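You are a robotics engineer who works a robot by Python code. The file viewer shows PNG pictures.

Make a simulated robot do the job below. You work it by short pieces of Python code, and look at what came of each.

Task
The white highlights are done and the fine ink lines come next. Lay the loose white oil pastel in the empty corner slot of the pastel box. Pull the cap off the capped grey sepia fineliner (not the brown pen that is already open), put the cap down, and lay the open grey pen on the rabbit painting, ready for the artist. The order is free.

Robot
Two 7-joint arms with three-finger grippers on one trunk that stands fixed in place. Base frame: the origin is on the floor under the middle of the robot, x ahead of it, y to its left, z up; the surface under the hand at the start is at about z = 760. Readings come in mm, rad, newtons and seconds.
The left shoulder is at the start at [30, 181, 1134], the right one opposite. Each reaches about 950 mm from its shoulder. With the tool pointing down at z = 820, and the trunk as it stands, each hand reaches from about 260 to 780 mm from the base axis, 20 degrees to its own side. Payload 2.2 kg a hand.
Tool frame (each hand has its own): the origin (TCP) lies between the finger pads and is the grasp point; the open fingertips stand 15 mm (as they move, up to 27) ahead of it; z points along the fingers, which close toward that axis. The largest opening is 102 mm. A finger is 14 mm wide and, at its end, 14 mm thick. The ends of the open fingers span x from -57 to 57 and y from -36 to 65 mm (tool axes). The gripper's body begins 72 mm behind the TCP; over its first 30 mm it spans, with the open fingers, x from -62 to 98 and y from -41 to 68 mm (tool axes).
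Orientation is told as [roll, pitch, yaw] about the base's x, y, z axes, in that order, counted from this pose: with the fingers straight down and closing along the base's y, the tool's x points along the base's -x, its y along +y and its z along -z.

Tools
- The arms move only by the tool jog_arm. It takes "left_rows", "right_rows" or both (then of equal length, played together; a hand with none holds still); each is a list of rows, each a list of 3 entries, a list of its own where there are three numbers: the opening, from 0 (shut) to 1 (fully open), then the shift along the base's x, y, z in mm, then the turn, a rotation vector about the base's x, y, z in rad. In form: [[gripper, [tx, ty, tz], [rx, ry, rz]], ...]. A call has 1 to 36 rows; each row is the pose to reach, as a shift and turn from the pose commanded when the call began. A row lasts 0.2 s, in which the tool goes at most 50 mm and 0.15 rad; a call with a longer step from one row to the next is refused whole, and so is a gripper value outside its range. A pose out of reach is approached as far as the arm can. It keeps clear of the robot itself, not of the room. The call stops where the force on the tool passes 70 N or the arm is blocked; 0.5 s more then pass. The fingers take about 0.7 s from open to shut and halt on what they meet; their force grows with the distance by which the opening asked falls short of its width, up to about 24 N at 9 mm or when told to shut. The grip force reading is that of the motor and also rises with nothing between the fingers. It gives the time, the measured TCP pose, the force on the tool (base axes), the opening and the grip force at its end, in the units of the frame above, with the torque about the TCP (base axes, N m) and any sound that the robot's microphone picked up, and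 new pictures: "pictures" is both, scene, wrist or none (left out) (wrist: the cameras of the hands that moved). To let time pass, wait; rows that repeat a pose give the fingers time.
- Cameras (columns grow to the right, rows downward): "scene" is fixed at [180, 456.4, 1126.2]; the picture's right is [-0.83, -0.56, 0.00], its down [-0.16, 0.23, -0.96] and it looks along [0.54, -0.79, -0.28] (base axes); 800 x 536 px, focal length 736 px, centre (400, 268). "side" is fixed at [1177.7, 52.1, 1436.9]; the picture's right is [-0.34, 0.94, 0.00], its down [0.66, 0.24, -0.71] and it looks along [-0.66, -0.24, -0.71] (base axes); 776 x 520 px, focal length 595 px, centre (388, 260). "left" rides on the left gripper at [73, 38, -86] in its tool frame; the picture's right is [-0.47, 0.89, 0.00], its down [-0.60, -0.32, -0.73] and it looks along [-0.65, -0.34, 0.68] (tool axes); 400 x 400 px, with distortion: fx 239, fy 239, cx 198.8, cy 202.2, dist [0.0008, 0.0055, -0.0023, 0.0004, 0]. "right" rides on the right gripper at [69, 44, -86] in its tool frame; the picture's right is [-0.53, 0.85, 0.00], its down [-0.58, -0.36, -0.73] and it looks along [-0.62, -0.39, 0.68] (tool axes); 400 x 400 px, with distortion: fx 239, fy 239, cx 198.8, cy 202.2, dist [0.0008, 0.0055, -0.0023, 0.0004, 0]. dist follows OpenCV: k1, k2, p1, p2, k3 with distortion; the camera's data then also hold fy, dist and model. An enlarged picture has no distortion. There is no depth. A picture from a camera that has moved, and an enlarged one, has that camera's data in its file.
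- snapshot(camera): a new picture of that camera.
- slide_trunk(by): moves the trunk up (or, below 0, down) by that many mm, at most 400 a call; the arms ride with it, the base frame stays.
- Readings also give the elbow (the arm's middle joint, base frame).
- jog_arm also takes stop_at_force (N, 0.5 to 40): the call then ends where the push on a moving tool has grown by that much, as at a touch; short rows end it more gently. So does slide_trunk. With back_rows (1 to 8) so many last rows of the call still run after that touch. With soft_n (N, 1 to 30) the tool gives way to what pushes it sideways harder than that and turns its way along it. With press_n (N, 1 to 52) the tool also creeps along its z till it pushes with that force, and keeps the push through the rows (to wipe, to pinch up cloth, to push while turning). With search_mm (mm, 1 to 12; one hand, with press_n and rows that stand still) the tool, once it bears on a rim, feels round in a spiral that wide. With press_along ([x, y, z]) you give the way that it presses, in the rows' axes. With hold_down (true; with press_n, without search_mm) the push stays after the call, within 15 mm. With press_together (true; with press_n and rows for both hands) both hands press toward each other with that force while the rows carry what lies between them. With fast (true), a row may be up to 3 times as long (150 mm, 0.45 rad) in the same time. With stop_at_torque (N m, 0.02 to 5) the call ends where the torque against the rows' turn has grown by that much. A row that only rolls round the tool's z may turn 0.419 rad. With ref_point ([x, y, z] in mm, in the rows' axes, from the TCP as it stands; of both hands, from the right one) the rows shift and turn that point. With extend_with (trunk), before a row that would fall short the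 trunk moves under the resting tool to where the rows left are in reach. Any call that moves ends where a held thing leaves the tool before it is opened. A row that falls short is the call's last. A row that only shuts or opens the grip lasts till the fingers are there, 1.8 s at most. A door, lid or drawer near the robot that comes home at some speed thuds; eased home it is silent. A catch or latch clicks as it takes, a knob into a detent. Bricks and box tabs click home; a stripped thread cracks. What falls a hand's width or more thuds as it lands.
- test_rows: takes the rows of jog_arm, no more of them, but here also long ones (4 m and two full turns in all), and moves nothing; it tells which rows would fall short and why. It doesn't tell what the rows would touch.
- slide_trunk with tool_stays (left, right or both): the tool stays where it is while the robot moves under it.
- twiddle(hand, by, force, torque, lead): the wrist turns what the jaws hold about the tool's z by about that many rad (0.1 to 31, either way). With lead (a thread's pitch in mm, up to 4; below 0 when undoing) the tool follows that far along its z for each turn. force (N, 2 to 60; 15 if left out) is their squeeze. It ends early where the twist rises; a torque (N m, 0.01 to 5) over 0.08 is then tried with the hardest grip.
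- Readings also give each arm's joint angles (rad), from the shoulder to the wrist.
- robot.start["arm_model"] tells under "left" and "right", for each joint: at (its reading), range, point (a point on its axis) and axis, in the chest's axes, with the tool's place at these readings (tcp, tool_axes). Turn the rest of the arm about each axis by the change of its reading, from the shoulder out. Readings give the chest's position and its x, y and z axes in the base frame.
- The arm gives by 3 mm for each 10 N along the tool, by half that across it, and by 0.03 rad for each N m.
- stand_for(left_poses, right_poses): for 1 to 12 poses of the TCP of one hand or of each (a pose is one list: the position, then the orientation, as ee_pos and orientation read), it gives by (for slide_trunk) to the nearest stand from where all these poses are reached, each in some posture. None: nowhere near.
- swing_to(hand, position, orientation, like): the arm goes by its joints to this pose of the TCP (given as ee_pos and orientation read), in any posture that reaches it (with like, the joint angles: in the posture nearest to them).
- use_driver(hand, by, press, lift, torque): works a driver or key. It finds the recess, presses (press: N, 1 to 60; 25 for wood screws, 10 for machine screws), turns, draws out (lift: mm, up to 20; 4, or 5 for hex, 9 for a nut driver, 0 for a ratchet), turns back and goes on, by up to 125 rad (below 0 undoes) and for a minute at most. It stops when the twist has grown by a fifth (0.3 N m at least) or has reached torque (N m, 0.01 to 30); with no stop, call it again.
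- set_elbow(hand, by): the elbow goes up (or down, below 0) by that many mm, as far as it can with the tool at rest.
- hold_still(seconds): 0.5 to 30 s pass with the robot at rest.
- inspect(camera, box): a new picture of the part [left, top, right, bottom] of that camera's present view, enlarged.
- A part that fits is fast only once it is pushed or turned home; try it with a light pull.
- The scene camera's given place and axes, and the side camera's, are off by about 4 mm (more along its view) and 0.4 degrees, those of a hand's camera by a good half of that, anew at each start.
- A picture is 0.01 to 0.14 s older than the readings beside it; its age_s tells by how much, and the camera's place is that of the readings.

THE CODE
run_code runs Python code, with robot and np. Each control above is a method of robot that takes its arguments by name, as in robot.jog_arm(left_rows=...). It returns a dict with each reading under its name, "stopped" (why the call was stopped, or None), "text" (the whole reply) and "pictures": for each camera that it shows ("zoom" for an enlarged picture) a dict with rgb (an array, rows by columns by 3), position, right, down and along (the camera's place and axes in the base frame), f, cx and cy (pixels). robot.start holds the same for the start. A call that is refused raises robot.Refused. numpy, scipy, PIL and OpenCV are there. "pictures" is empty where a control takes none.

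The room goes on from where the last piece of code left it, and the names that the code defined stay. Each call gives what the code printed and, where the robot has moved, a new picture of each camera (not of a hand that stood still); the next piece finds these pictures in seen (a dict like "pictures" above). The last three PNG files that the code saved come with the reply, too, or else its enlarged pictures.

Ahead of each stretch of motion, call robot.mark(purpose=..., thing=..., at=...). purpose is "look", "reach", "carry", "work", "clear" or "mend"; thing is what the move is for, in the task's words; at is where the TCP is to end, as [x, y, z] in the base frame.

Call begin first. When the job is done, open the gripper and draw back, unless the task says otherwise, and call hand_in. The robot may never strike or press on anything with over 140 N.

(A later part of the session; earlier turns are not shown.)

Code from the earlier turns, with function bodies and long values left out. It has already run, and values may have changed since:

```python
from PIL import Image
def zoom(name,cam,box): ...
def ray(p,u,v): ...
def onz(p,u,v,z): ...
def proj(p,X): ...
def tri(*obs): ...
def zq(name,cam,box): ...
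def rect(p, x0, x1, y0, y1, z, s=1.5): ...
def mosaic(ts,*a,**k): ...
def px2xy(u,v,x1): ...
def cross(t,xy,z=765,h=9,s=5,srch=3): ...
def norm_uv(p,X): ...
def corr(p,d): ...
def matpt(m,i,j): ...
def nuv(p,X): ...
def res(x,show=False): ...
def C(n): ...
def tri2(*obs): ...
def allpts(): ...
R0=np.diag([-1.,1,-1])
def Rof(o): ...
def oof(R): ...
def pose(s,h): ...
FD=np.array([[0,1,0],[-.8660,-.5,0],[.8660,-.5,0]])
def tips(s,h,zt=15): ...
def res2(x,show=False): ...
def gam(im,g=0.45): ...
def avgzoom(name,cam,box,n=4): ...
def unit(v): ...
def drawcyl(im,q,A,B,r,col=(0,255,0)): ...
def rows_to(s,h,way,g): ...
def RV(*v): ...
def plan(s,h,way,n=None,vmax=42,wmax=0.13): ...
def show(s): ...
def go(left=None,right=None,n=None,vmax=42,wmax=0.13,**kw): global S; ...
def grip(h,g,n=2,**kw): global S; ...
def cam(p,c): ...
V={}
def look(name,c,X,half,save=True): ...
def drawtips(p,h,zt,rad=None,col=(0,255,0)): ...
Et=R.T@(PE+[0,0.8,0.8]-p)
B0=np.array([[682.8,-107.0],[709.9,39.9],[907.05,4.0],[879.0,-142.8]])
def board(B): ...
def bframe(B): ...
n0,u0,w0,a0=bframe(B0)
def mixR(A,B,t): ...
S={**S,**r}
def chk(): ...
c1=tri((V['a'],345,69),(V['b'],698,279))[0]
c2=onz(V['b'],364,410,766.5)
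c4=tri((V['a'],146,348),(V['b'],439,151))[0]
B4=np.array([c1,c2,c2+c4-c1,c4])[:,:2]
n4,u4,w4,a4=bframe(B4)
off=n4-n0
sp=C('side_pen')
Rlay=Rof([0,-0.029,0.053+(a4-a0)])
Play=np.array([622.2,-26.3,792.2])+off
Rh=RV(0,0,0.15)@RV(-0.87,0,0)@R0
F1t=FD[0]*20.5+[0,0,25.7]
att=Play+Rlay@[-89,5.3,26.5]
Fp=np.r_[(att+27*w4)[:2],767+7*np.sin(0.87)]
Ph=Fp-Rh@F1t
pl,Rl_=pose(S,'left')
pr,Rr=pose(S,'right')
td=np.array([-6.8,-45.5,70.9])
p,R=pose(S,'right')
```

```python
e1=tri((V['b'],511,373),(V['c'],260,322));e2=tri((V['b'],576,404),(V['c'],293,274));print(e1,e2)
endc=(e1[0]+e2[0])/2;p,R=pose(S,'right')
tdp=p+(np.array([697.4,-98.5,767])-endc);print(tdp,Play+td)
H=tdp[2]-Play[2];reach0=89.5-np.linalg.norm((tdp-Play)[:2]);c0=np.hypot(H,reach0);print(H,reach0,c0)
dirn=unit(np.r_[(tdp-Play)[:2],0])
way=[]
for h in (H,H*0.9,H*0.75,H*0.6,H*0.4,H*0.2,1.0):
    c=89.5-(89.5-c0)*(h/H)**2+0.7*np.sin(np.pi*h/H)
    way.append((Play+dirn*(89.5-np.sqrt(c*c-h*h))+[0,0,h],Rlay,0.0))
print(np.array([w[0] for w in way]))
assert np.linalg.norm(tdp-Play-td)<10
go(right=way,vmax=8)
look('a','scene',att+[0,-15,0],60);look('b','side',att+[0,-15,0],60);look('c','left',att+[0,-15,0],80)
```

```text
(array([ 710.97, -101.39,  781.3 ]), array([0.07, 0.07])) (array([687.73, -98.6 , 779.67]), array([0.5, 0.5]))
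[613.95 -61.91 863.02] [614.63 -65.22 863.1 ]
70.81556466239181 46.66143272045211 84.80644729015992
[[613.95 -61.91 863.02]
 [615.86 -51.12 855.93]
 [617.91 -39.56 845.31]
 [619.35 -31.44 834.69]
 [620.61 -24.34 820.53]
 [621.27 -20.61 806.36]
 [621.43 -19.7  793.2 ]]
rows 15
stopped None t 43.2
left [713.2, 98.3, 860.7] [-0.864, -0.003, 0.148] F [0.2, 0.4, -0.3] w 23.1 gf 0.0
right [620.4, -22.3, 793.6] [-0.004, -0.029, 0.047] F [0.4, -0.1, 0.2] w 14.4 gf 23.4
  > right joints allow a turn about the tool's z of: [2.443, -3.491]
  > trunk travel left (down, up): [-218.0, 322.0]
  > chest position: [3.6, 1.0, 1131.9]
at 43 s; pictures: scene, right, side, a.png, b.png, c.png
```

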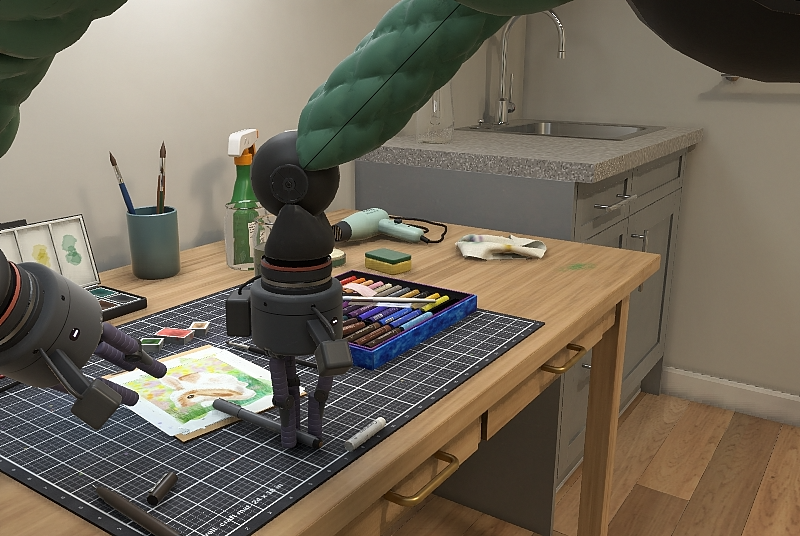

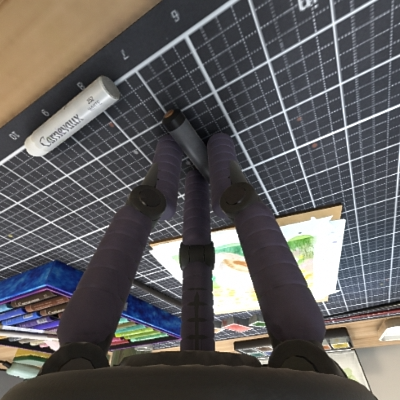

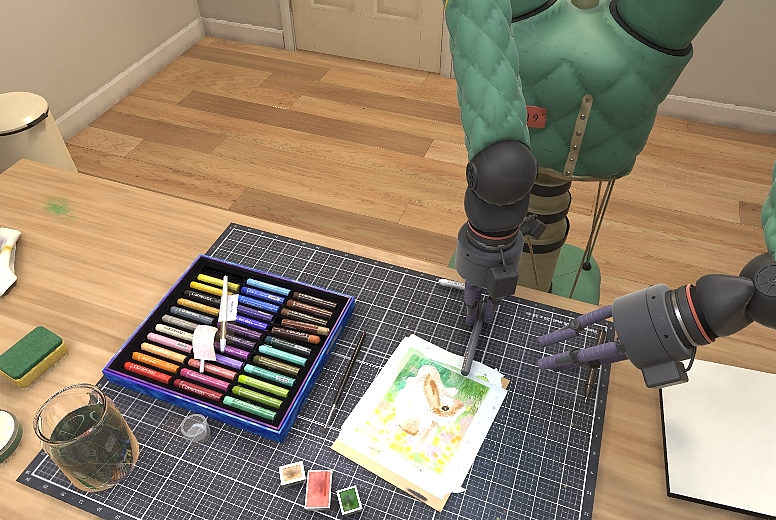

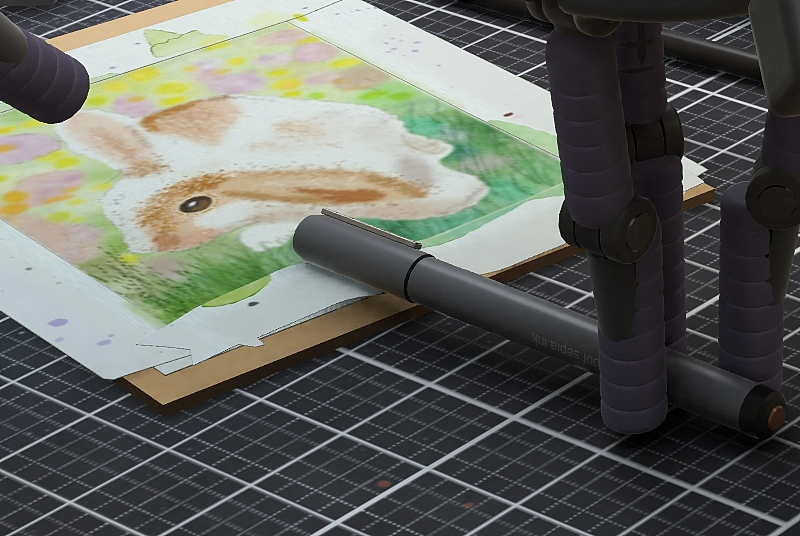

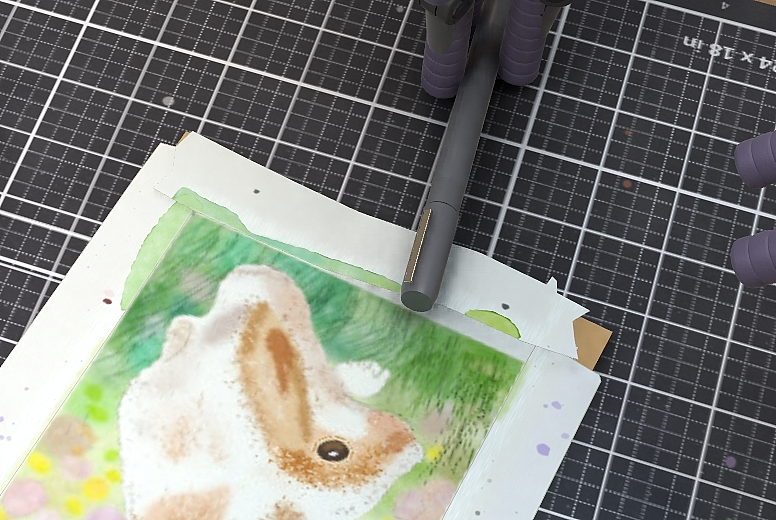

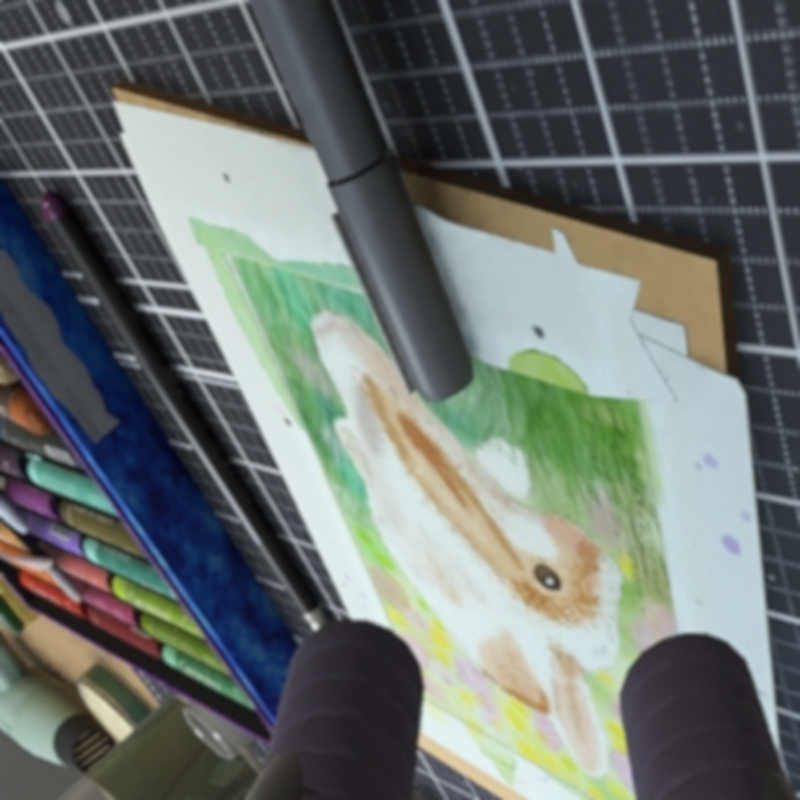

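```python
p,R=pose(S,'right');att=p+R@[-89,5.3,26.5]
print(att,onz(V['b'],490,293,768),onz(V['b'],497,260,768),onz(V['b'],478,323,768))
F1t=FD[0]*23.5+[0,0,26.2]
cpt=onz(V['b'],490,292,768)
Fp=np.r_[cpt[:2]+[0,-2],767+7*np.sin(0.87)];Ph=Fp-Rh@F1t;print(Fp,Ph)
robot.mark(purpose='mend',thing='masking tape of the rabbit painting',at=[float(a) for a in Ph])
w=[(Ph+[0,15,22],Rh,0.32),(Ph+[0,0,7],Rh,0.32)]
print(robot.test_rows(left_rows=plan(S,'left',w+[(Ph,Rh,0.32)],None,20))['text'])
go(left=w,vmax=20)
look('a','scene',att+[0,5,15],60);look('b','side',att+[-10,5,35],75)
```

```text
[709.79 -12.9  769.67] [710.29   6.7  768.  ] [697.59   5.76 768.  ] [722.2    5.92 768.  ]
[709.93   4.61 772.35] [709.21   9.43 807.21]
every row is in reach
rows 8
stopped None t 45.3
left [710.4, 8.7, 813.6] [-0.876, 0.005, 0.147] F [-0.8, 0.1, 0.9] w 31.4 gf 0.1
right [620.2, -22.5, 793.2] [0.001, -0.025, 0.044] F [1.2, -0.4, 0.0] w 14.4 gf 23.9
  > left joints allow a turn about the tool's z of: [2.443, -3.316]
  > trunk travel left (down, up): [-218.0, 322.0]
  > chest position: [3.7, 0.6, 1131.9]
at 45 s; pictures: scene, left, side, a.png, b.png
```

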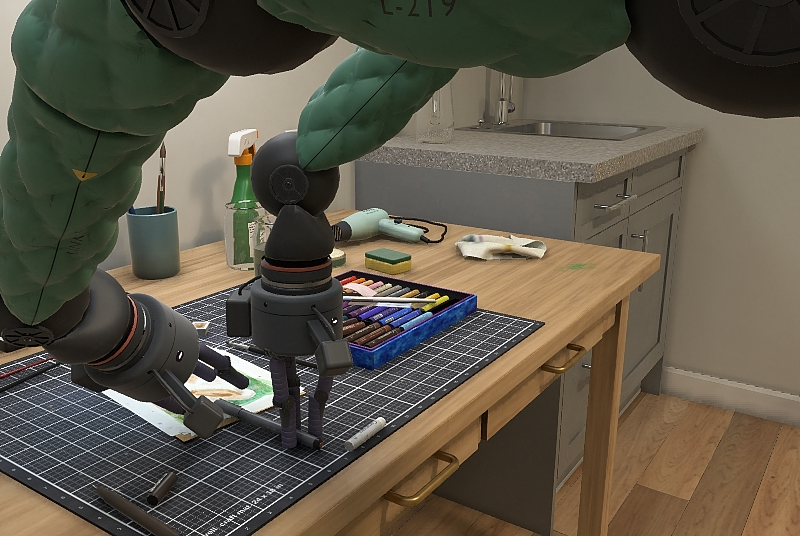

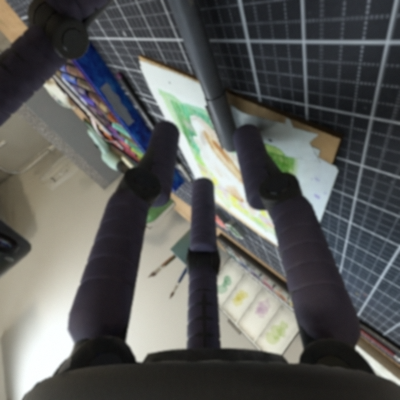

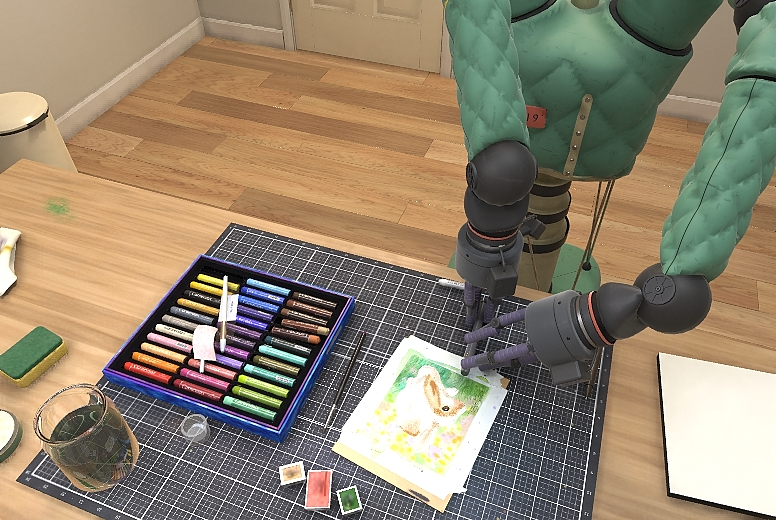

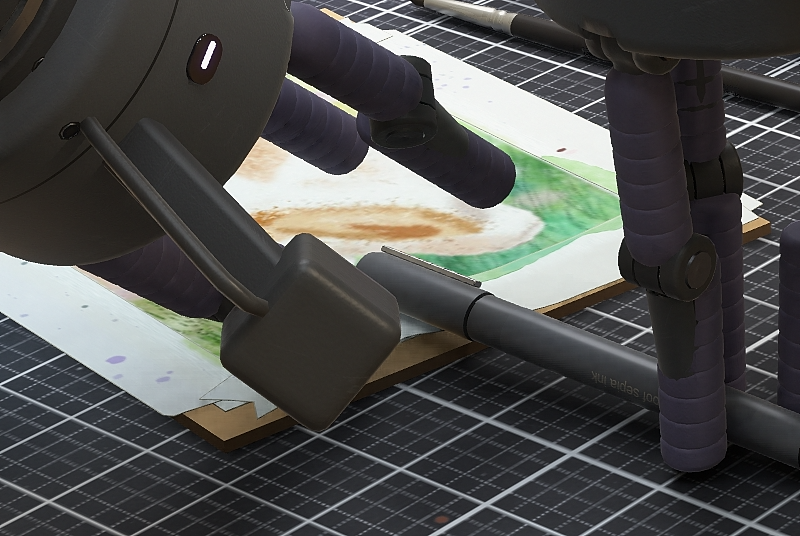

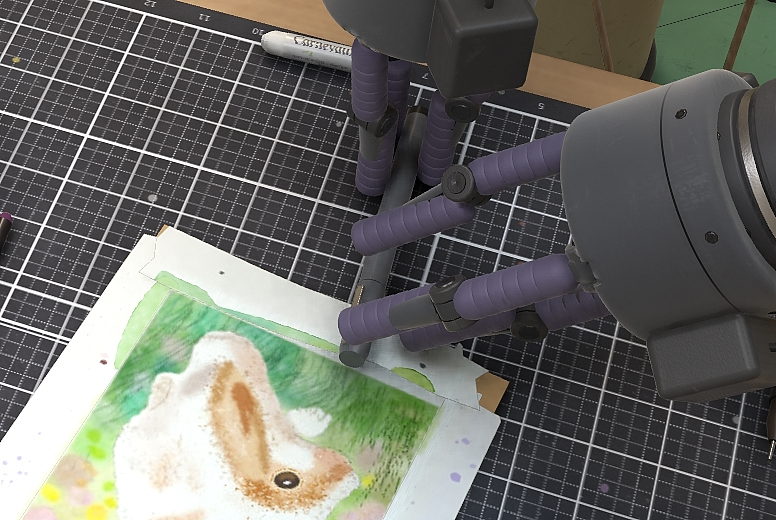

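```python
rows=[[0.32,[0,0,-z],[0,0,0]] for z in(2,4,5,5,5,5,5)]
r=robot.jog_arm(left_rows=rows,press_n=10,press_along=[0,0,-1],hold_down=True);S={**S,**r};show(S)
look('a','side',att+[0,-15,0],55)
p,R=pose(S,'right')
go(right=[(p+[0,-2,9],R,0.0)],vmax=2,stop_at_force=3)
look('b','side',att+[0,-15,0],55);look('c','left',att+[0,-15,0],80)
```

```text
stopped None t 47.2
left [710.8, 9.5, 796.6] [-0.876, 0.004, 0.147] F [-0.2, 1.6, 1.9] w 31.9 gf 0.1
right [620.8, -22.9, 792.4] [-0.004, -0.029, 0.041] F [0.1, -2.9, 0.0] w 14.4 gf 24.0
  > left joints allow a turn about the tool's z of: [2.618, -3.316]
  > trunk travel left (down, up): [-218.0, 322.0]
  > chest position: [3.6, 0.6, 1131.9]
rows 7
stopped stopped in row 6 (right hand): the force on the tool changed by as much as was asked; the commanded pose now lies on the row's line, as far along as the tool got t 48.8
left [710.8, 10.4, 792.2] [-0.883, 0.006, 0.149] F [1.3, -0.7, 7.2] w 32.8 gf 0.2
right [620.4, -23.4, 796.6] [-0.002, -0.03, 0.041] F [0.9, -0.4, -3.0] w 14.4 gf 24.2
  > right joints allow a turn about the tool's z of: [2.443, -3.491]
  > trunk travel left (down, up): [-218.0, 322.0]
  > chest position: [3.2, 0.8, 1131.9]
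  > stopped in row 6 (right hand): the force on the tool changed by as much as was asked; the commanded pose now lies on the row's line, as far along as the tool got
at 49 s; pictures: scene, right, left, side, a.png, b.png, c.png
```

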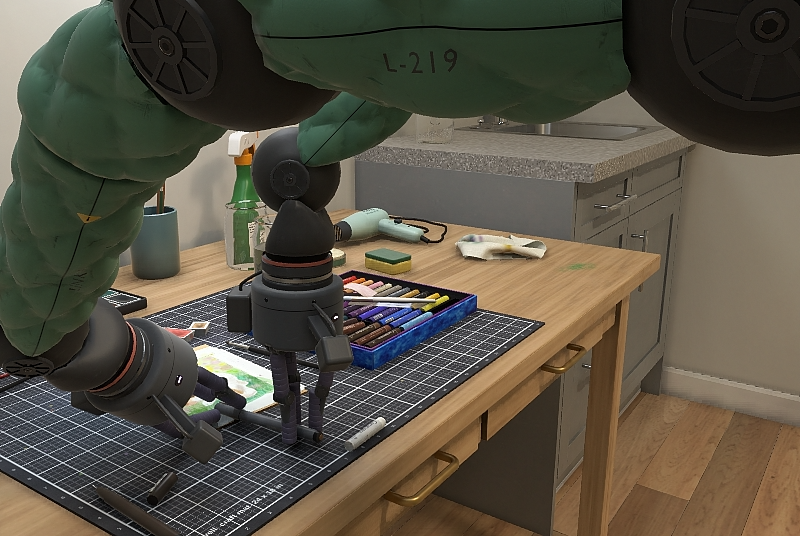

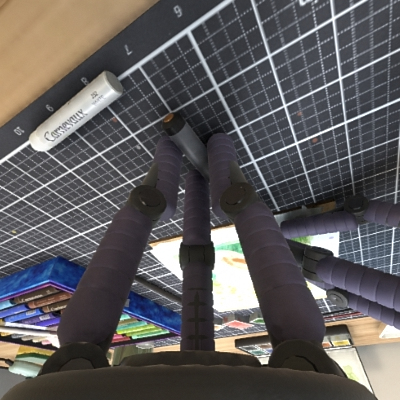

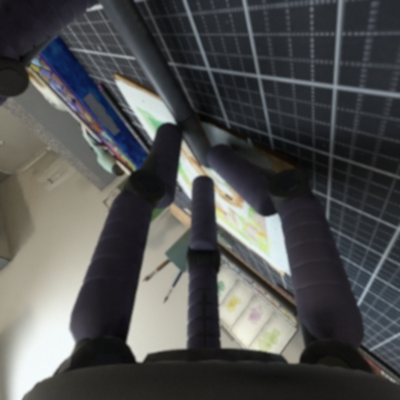

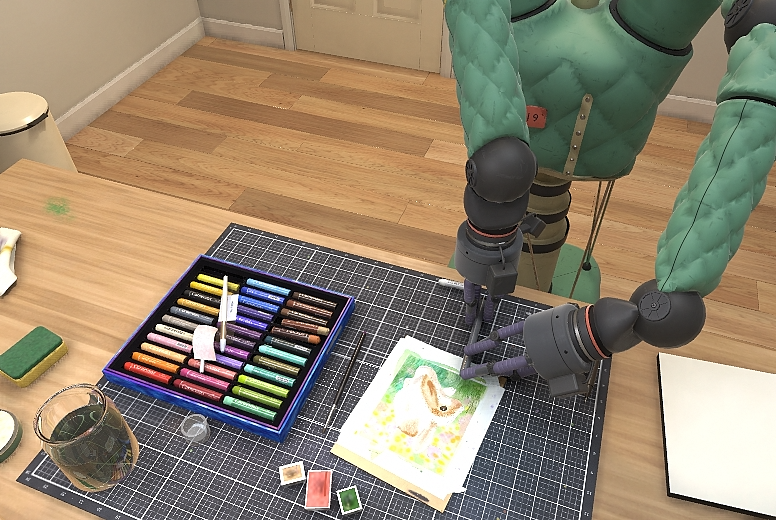

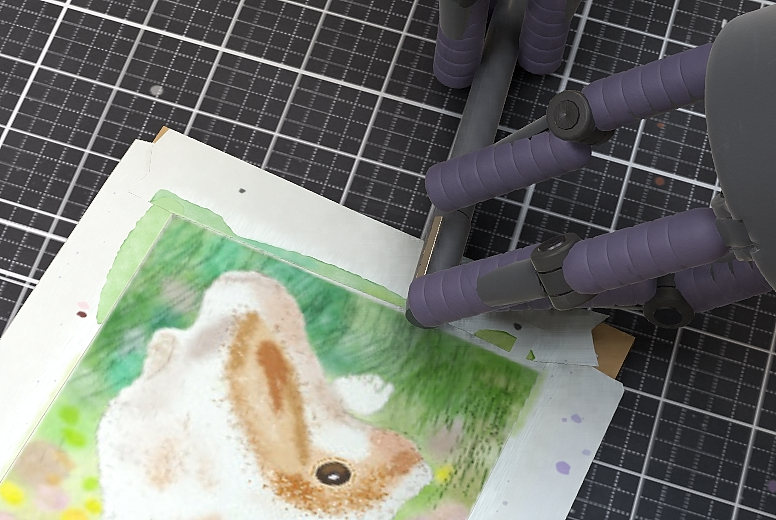

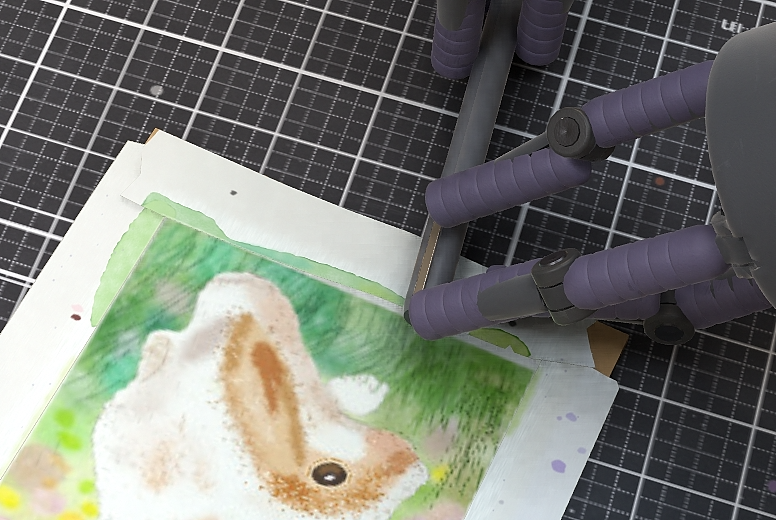

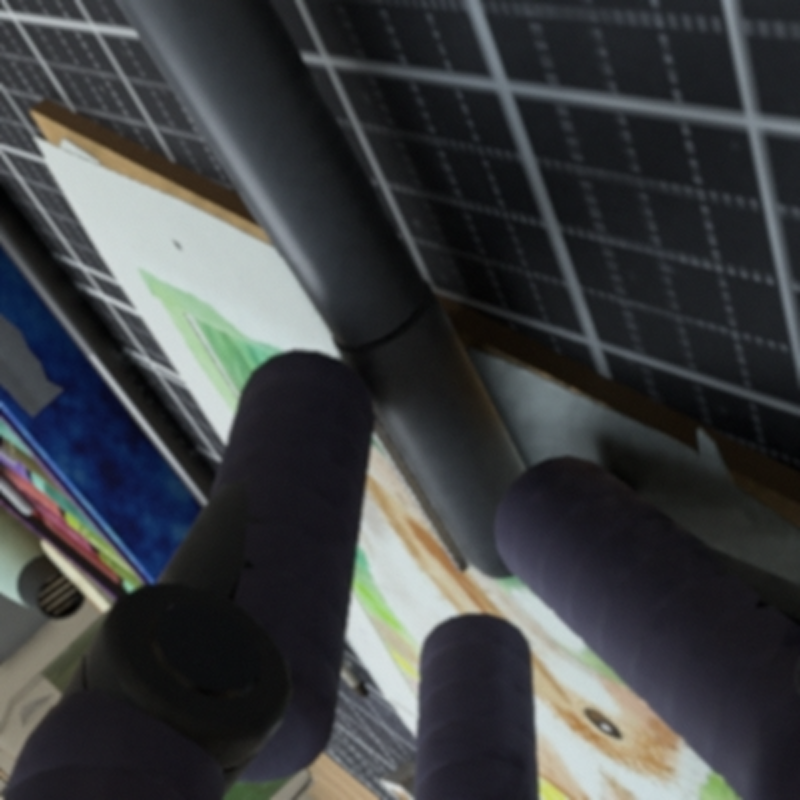

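```python
for n,c,hf in(('a','scene',40),('b','right',55),('c','side',32)):
    q=look(n,c,att+[0,8,5],hf,False);Image.fromarray(gam(q['rgb'],0.65)).save(n+'.png')
```

```text
at 49 s; pictures: a.png, b.png, c.png
```

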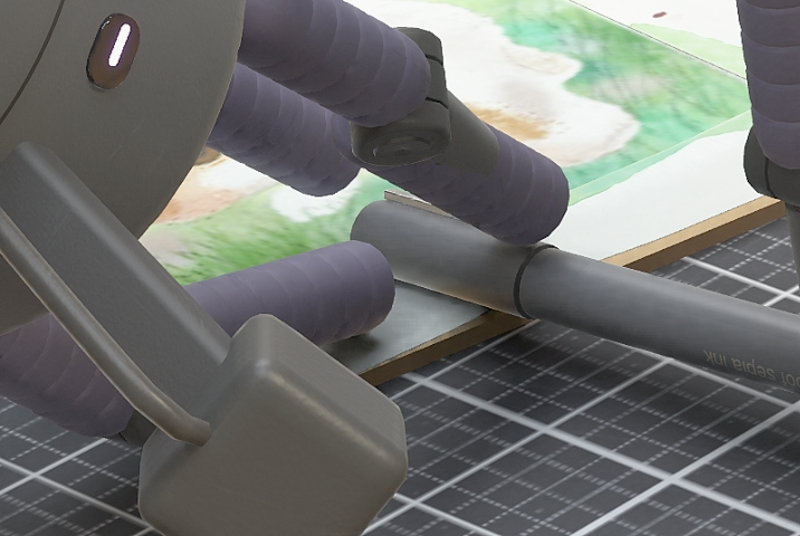

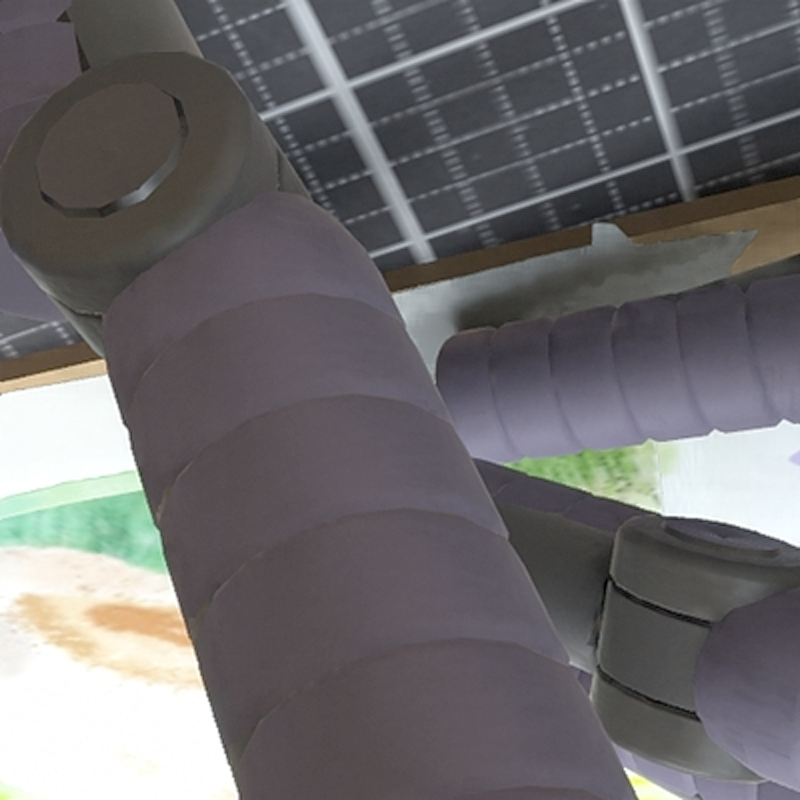

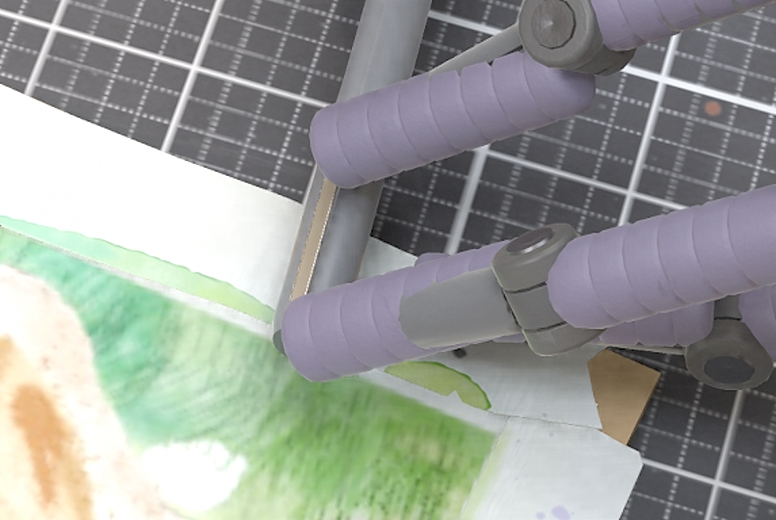

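```python
pl,Rl_=pose(S,'left')
Rh2=RV(0,0,0.15)@RV(-0.65,0,0)@R0
F1c=FD[0]*8.2+[0,0,23]
Fp=np.array([711.0,15.5,767+7*np.sin(0.65)]);Ph2=Fp-Rh2@F1c;print(Ph2)
w=[(pl+[0,3,22],Rl_,0.32),(Ph2+[0,0,18],mixR(Rl_,Rh2,0.8),0.0),(Ph2+[0,0,9],Rh2,0.0)]
print(robot.test_rows(left_rows=plan(S,'left',w+[(Ph2,Rh2,0.0)],None,10))['text'])
go(left=w,vmax=8,wmax=0.06)
look('a','side',att+[0,-10,0],55);look('b','left',att+[0,5,0],80);look('c','right',att+[0,15,0],55)
```

```text
[709.9   22.81 794.51]
every row is in reach
rows 11
stopped None t 51.7
left [709.8, 20.2, 796.9] [-0.64, -0.006, 0.147] F [1.5, 0.5, 0.1] w 0.0 gf 23.9
right [620.3, -23.2, 796.6] [0.0, -0.028, 0.046] F [0.1, 0.1, -0.1] w 14.4 gf 23.4
  > left joints allow a turn about the tool's z of: [2.793, -3.142]
  > trunk travel left (down, up): [-218.0, 322.0]
  > chest position: [3.8, 0.6, 1131.8]
at 52 s; pictures: scene, left, side, a.png, b.png, c.png
```

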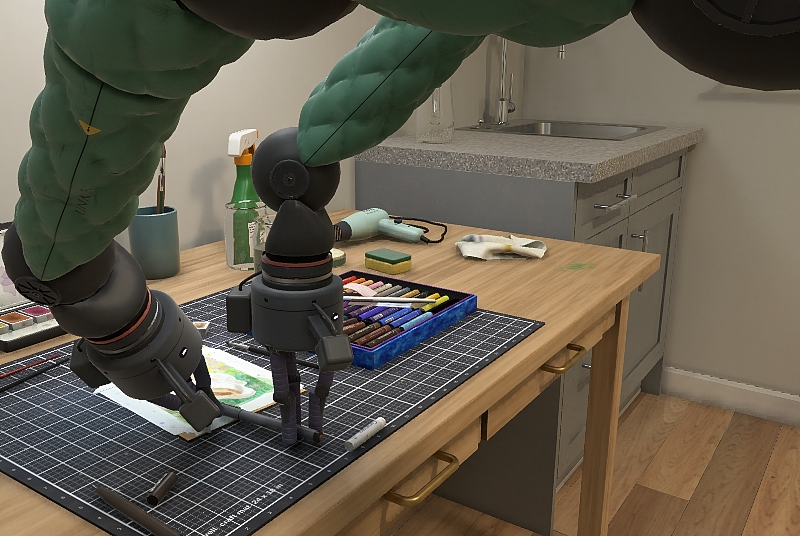

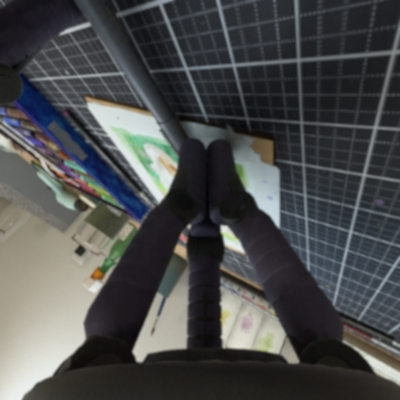

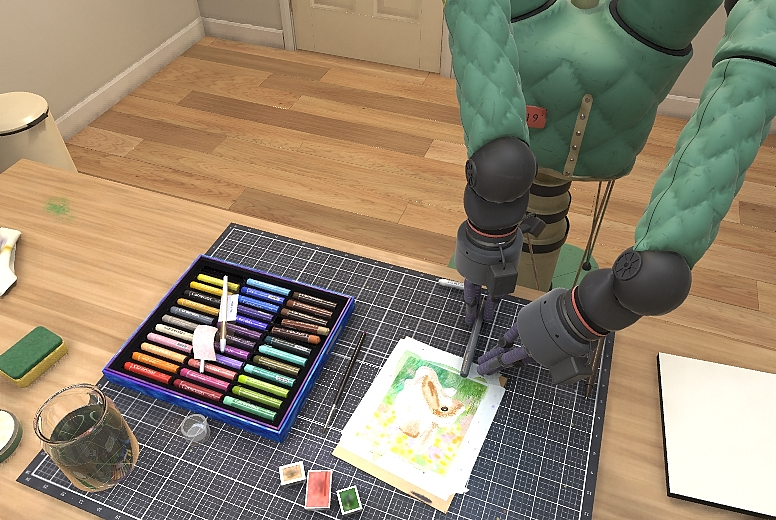

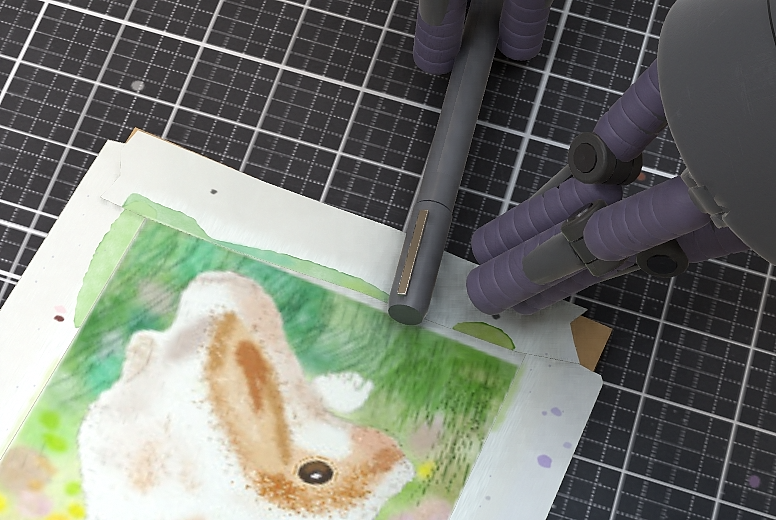

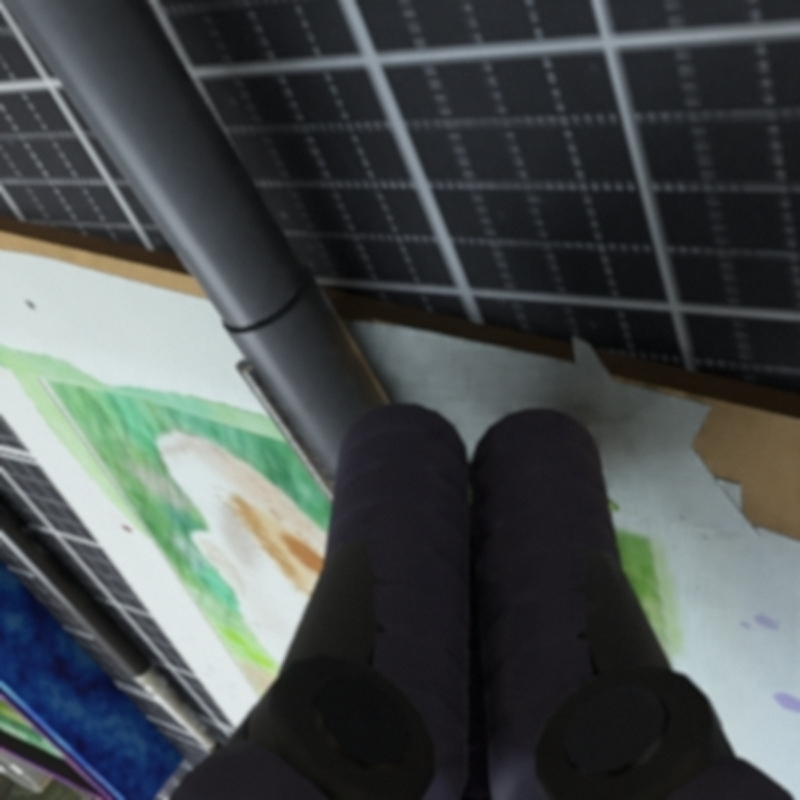

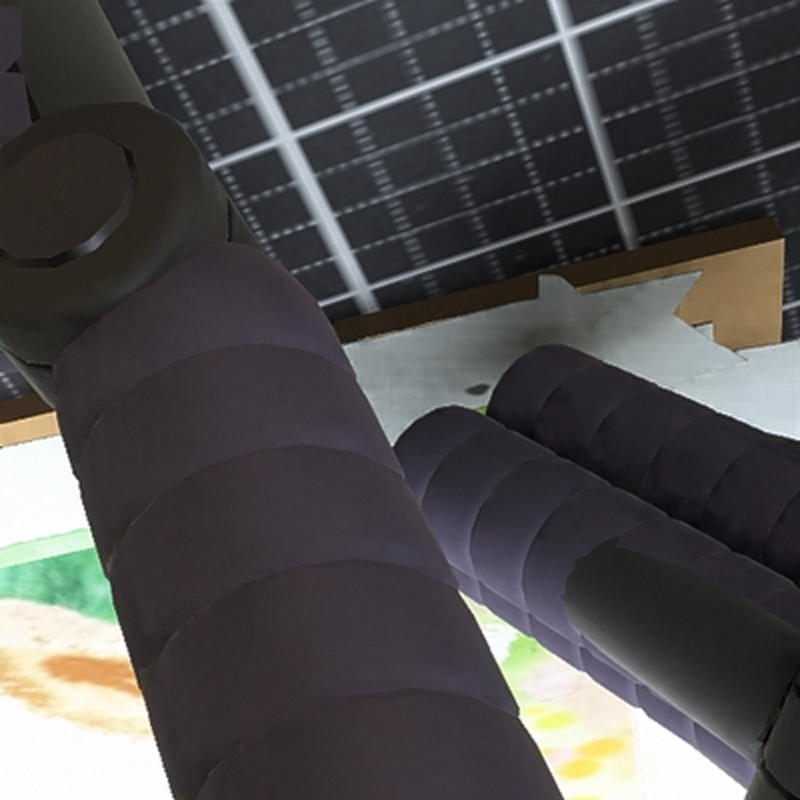

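```python
rows=[[0.0,[0,0,-z],[0,0,0]] for z in(1.5,3,4.5,5.5,5.5)]
r=robot.jog_arm(left_rows=rows,stop_at_force=18);S={**S,**r};show(S)
look('a','side',att+[0,-10,0],55)
if S['left_wrist_force'][2]>4:
    p,R=pose(S,'right')
    go(right=[(p+[0,-1,12],R,0.0)],vmax=2,stop_at_force=3)
    look('b','side',att+[0,-10,0],55);look('c','left',att+[0,-5,0],80)
```

```text
stopped None t 52.9
left [708.2, 20.9, 797.0] [-0.641, -0.008, 0.149] F [0.6, -1.5, 5.0] w 0.0 gf 23.8
right [620.1, -23.3, 796.7] [0.0, -0.028, 0.046] F [0.9, -0.3, -0.1] w 14.4 gf 23.8
  > left joints allow a turn about the tool's z of: [2.793, -3.142]
  > trunk travel left (down, up): [-218.0, 322.0]
  > chest position: [3.3, 0.5, 1131.9]
rows 8
stopped stopped in row 6 (right hand): the force on the tool changed by as much as was asked; the commanded pose now lies on the row's line, as far along as the tool got t 54.7
left [708.6, 20.8, 797.3] [-0.638, -0.005, 0.146] F [-0.1, 0.6, 2.6] w 0.0 gf 24.0
right [621.5, -23.3, 803.5] [-0.001, -0.024, 0.045] F [0.3, 0.4, -0.3] w 14.4 gf 23.5
  > right joints allow a turn about the tool's z of: [2.443, -3.491]
  > trunk travel left (down, up): [-218.0, 322.0]
  > chest position: [3.7, 0.6, 1131.8]
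  > stopped in row 6 (right hand): the force on the tool changed by as much as was asked; the commanded pose now lies on the row's line, as far along as the tool got
at 55 s; pictures: scene, right, side, a.png, b.png, c.png
```

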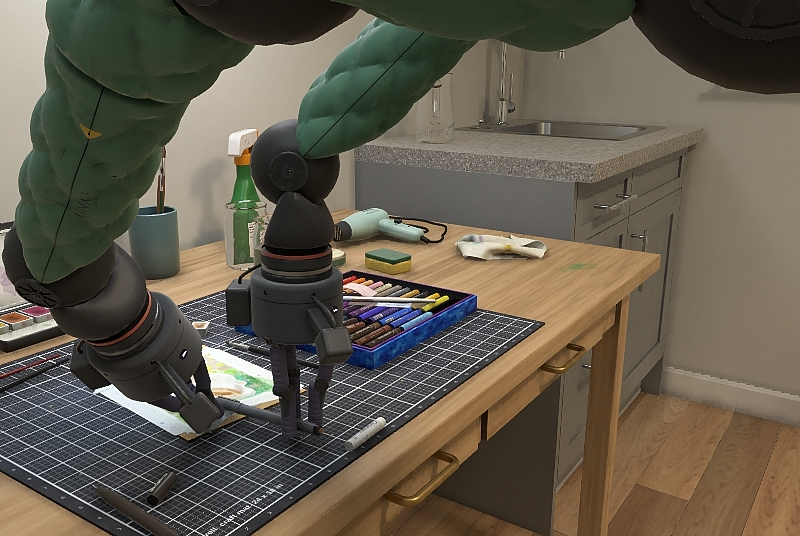

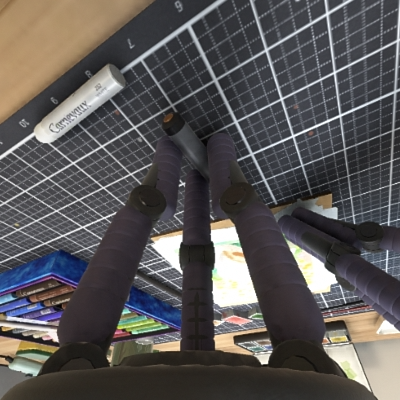

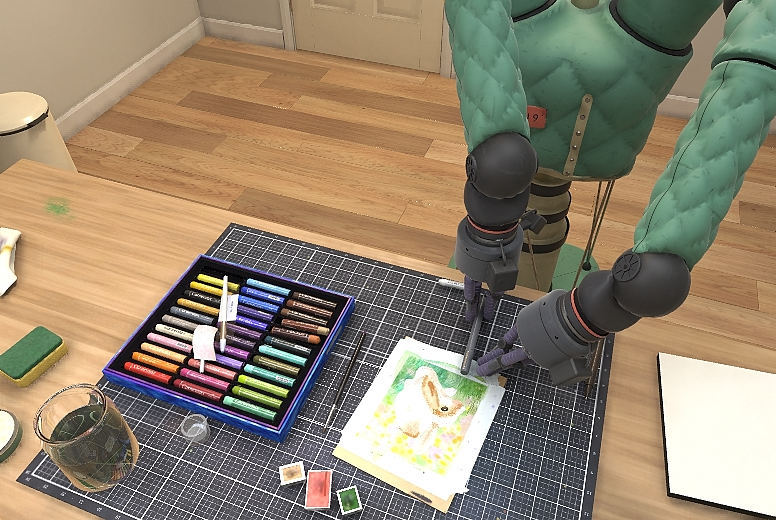

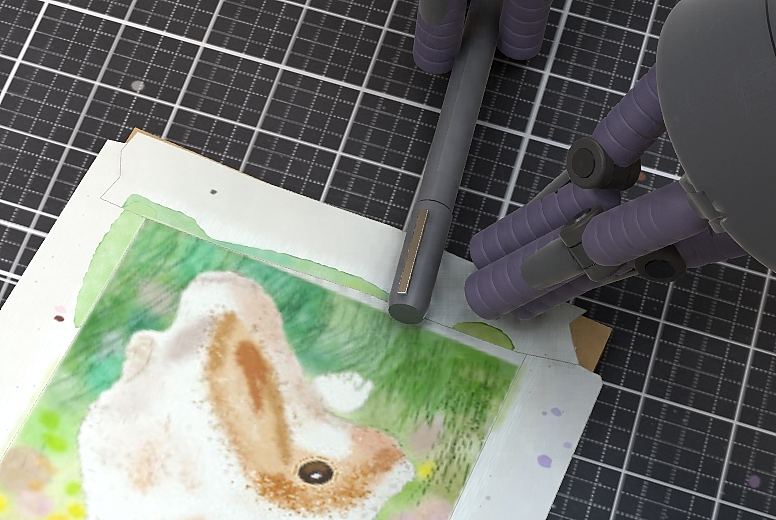

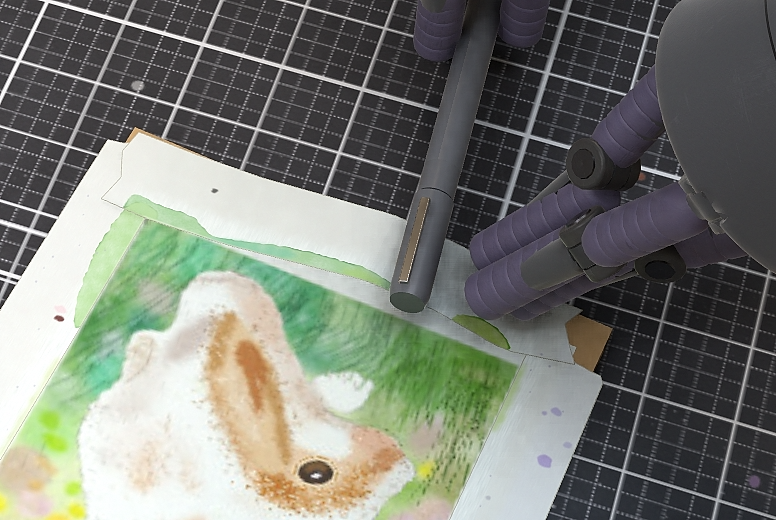

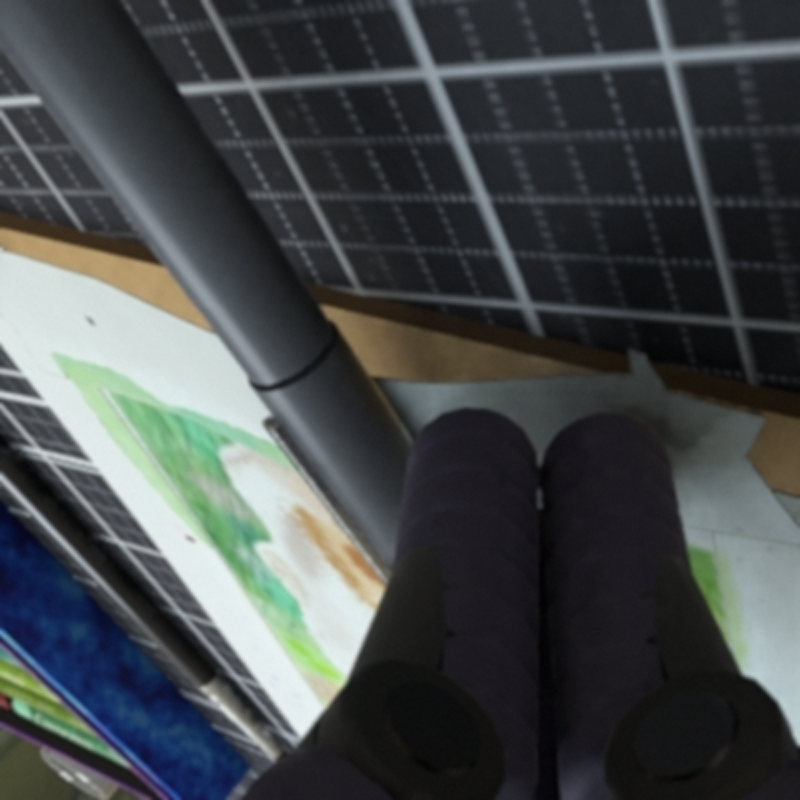

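```python
r=robot.jog_arm(left_rows=[[0.0,[0,0,-1.5],[0,0,0]]]*4,press_n=20,press_along=[0,0,-1],hold_down=True);S={**S,**r};show(S)
look('a','side',att+[0,-10,0],55)
if S['left_wrist_force'][2]>10 and S['left_ee_pos'][2]>792:
    p,R=pose(S,'right')
    go(right=[(p+[-11,-6,-2],R,0.0)],vmax=1.5,stop_at_force=7)
    look('b','side',att+[0,-10,0],55);look('c','left',att+[0,-5,0],80)
```

```text
stopped None t 55.6
left [709.4, 21.3, 794.4] [-0.648, -0.007, 0.147] F [-4.0, -2.5, 20.5] w 0.0 gf 23.0
right [619.7, -22.7, 804.5] [0.002, -0.033, 0.051] F [1.6, 2.8, -0.6] w 14.4 gf 24.3
  > left joints allow a turn about the tool's z of: [2.793, -3.142]
  > trunk travel left (down, up): [-218.0, 322.0]
  > chest position: [2.5, -0.0, 1133.9]
rows 11
stopped None t 58.8
left [712.1, 22.6, 794.0] [-0.647, -0.01, 0.148] F [-3.4, -1.8, 19.0] w 0.0 gf 23.7
right [608.6, -30.5, 801.5] [-0.001, -0.029, 0.047] F [0.1, -0.9, -0.8] w 14.4 gf 24.3
  > right joints allow a turn about the tool's z of: [2.443, -3.491]
  > trunk travel left (down, up): [-218.0, 322.0]
  > chest position: [2.4, -0.3, 1133.8]
  > heard: pop
at 59 s; pictures: scene, right, side, a.png, b.png, c.png
```

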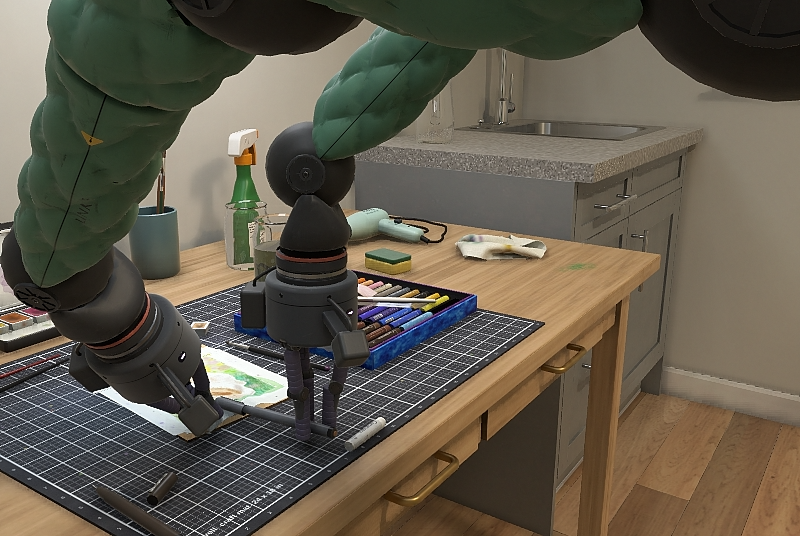

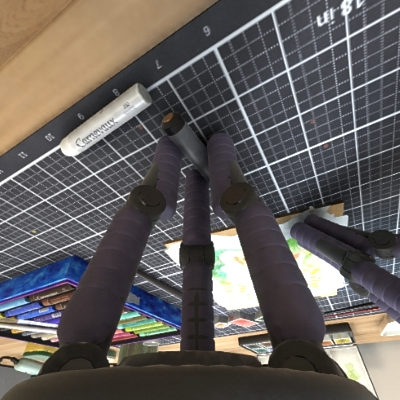

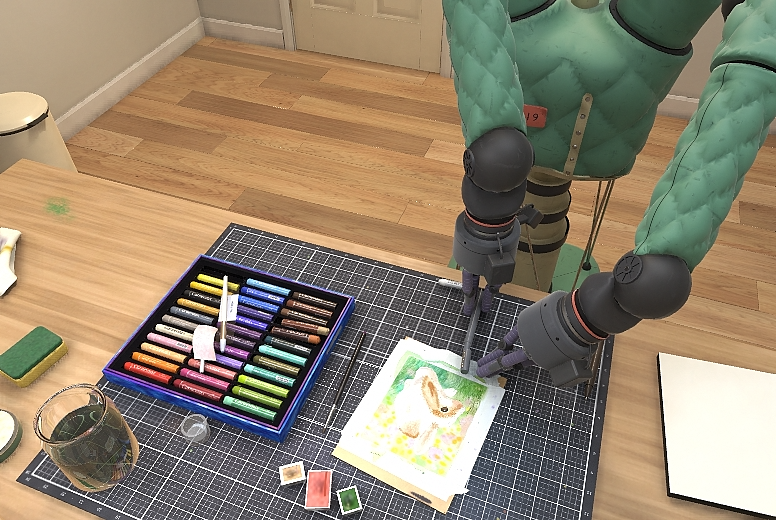

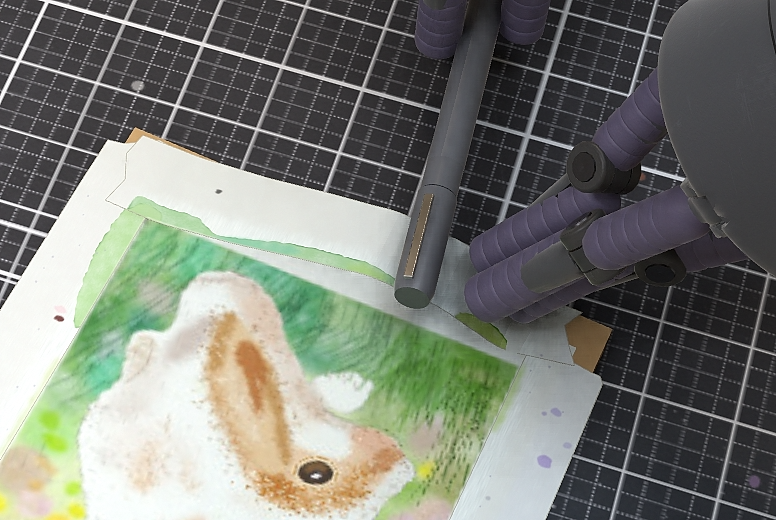

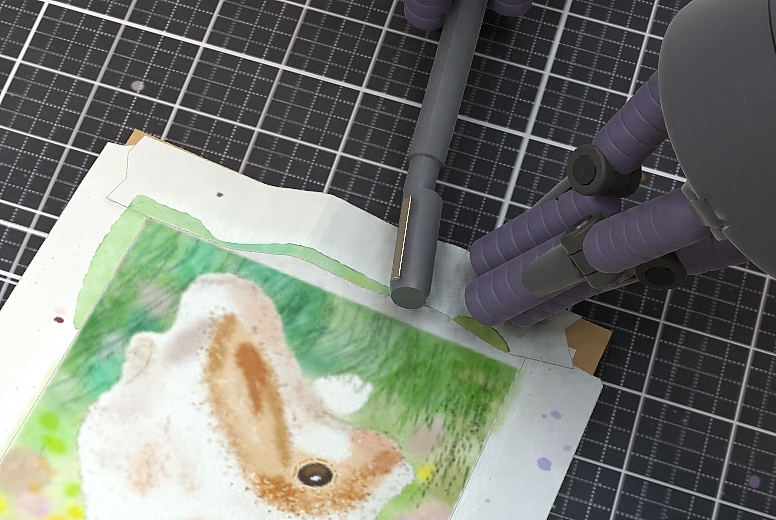

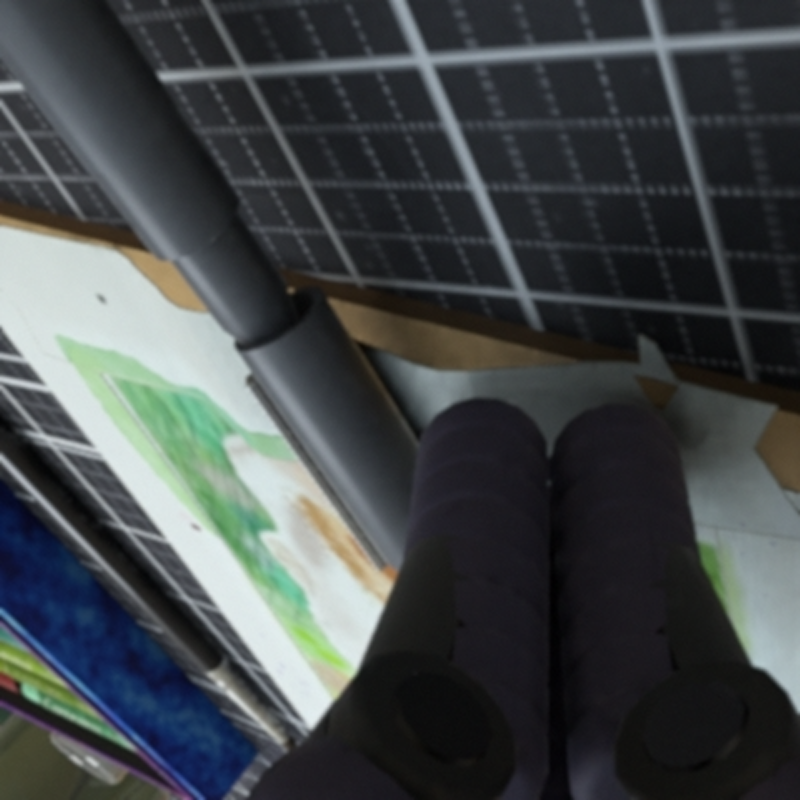

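```python
p,R=pose(S,'right')
R2=RV(0,0.09,0)@R
robot.mark(purpose='work',thing='cap of the grey sepia fineliner',at=[float(a) for a in p+[-28,2,12]])
go(right=[(p+[-7,2,6],mixR(R,R2,0.7),0.0),(p+[-28,2,11],R2,0.0)],vmax=5,wmax=0.04,stop_at_force=6)
look('a','side',att+[-20,-10,0],60);look('b','left',att+[-25,-5,0],100);look('c','scene',att+[-60,-10,5],60)
```

```text
rows 9
stopped None t 61.1
left [712.6, 22.9, 794.0] [-0.647, -0.012, 0.148] F [-2.9, -0.7, 18.4] w 0.0 gf 24.0
right [582.4, -26.0, 813.1] [0.002, 0.056, 0.047] F [1.0, 0.3, -1.5] w 14.4 gf 24.0
  > right joints allow a turn about the tool's z of: [2.443, -3.491]
  > trunk travel left (down, up): [-218.0, 322.0]
  > chest position: [2.5, -0.2, 1133.8]
at 61 s; pictures: scene, right, side, a.png, b.png, c.png
```

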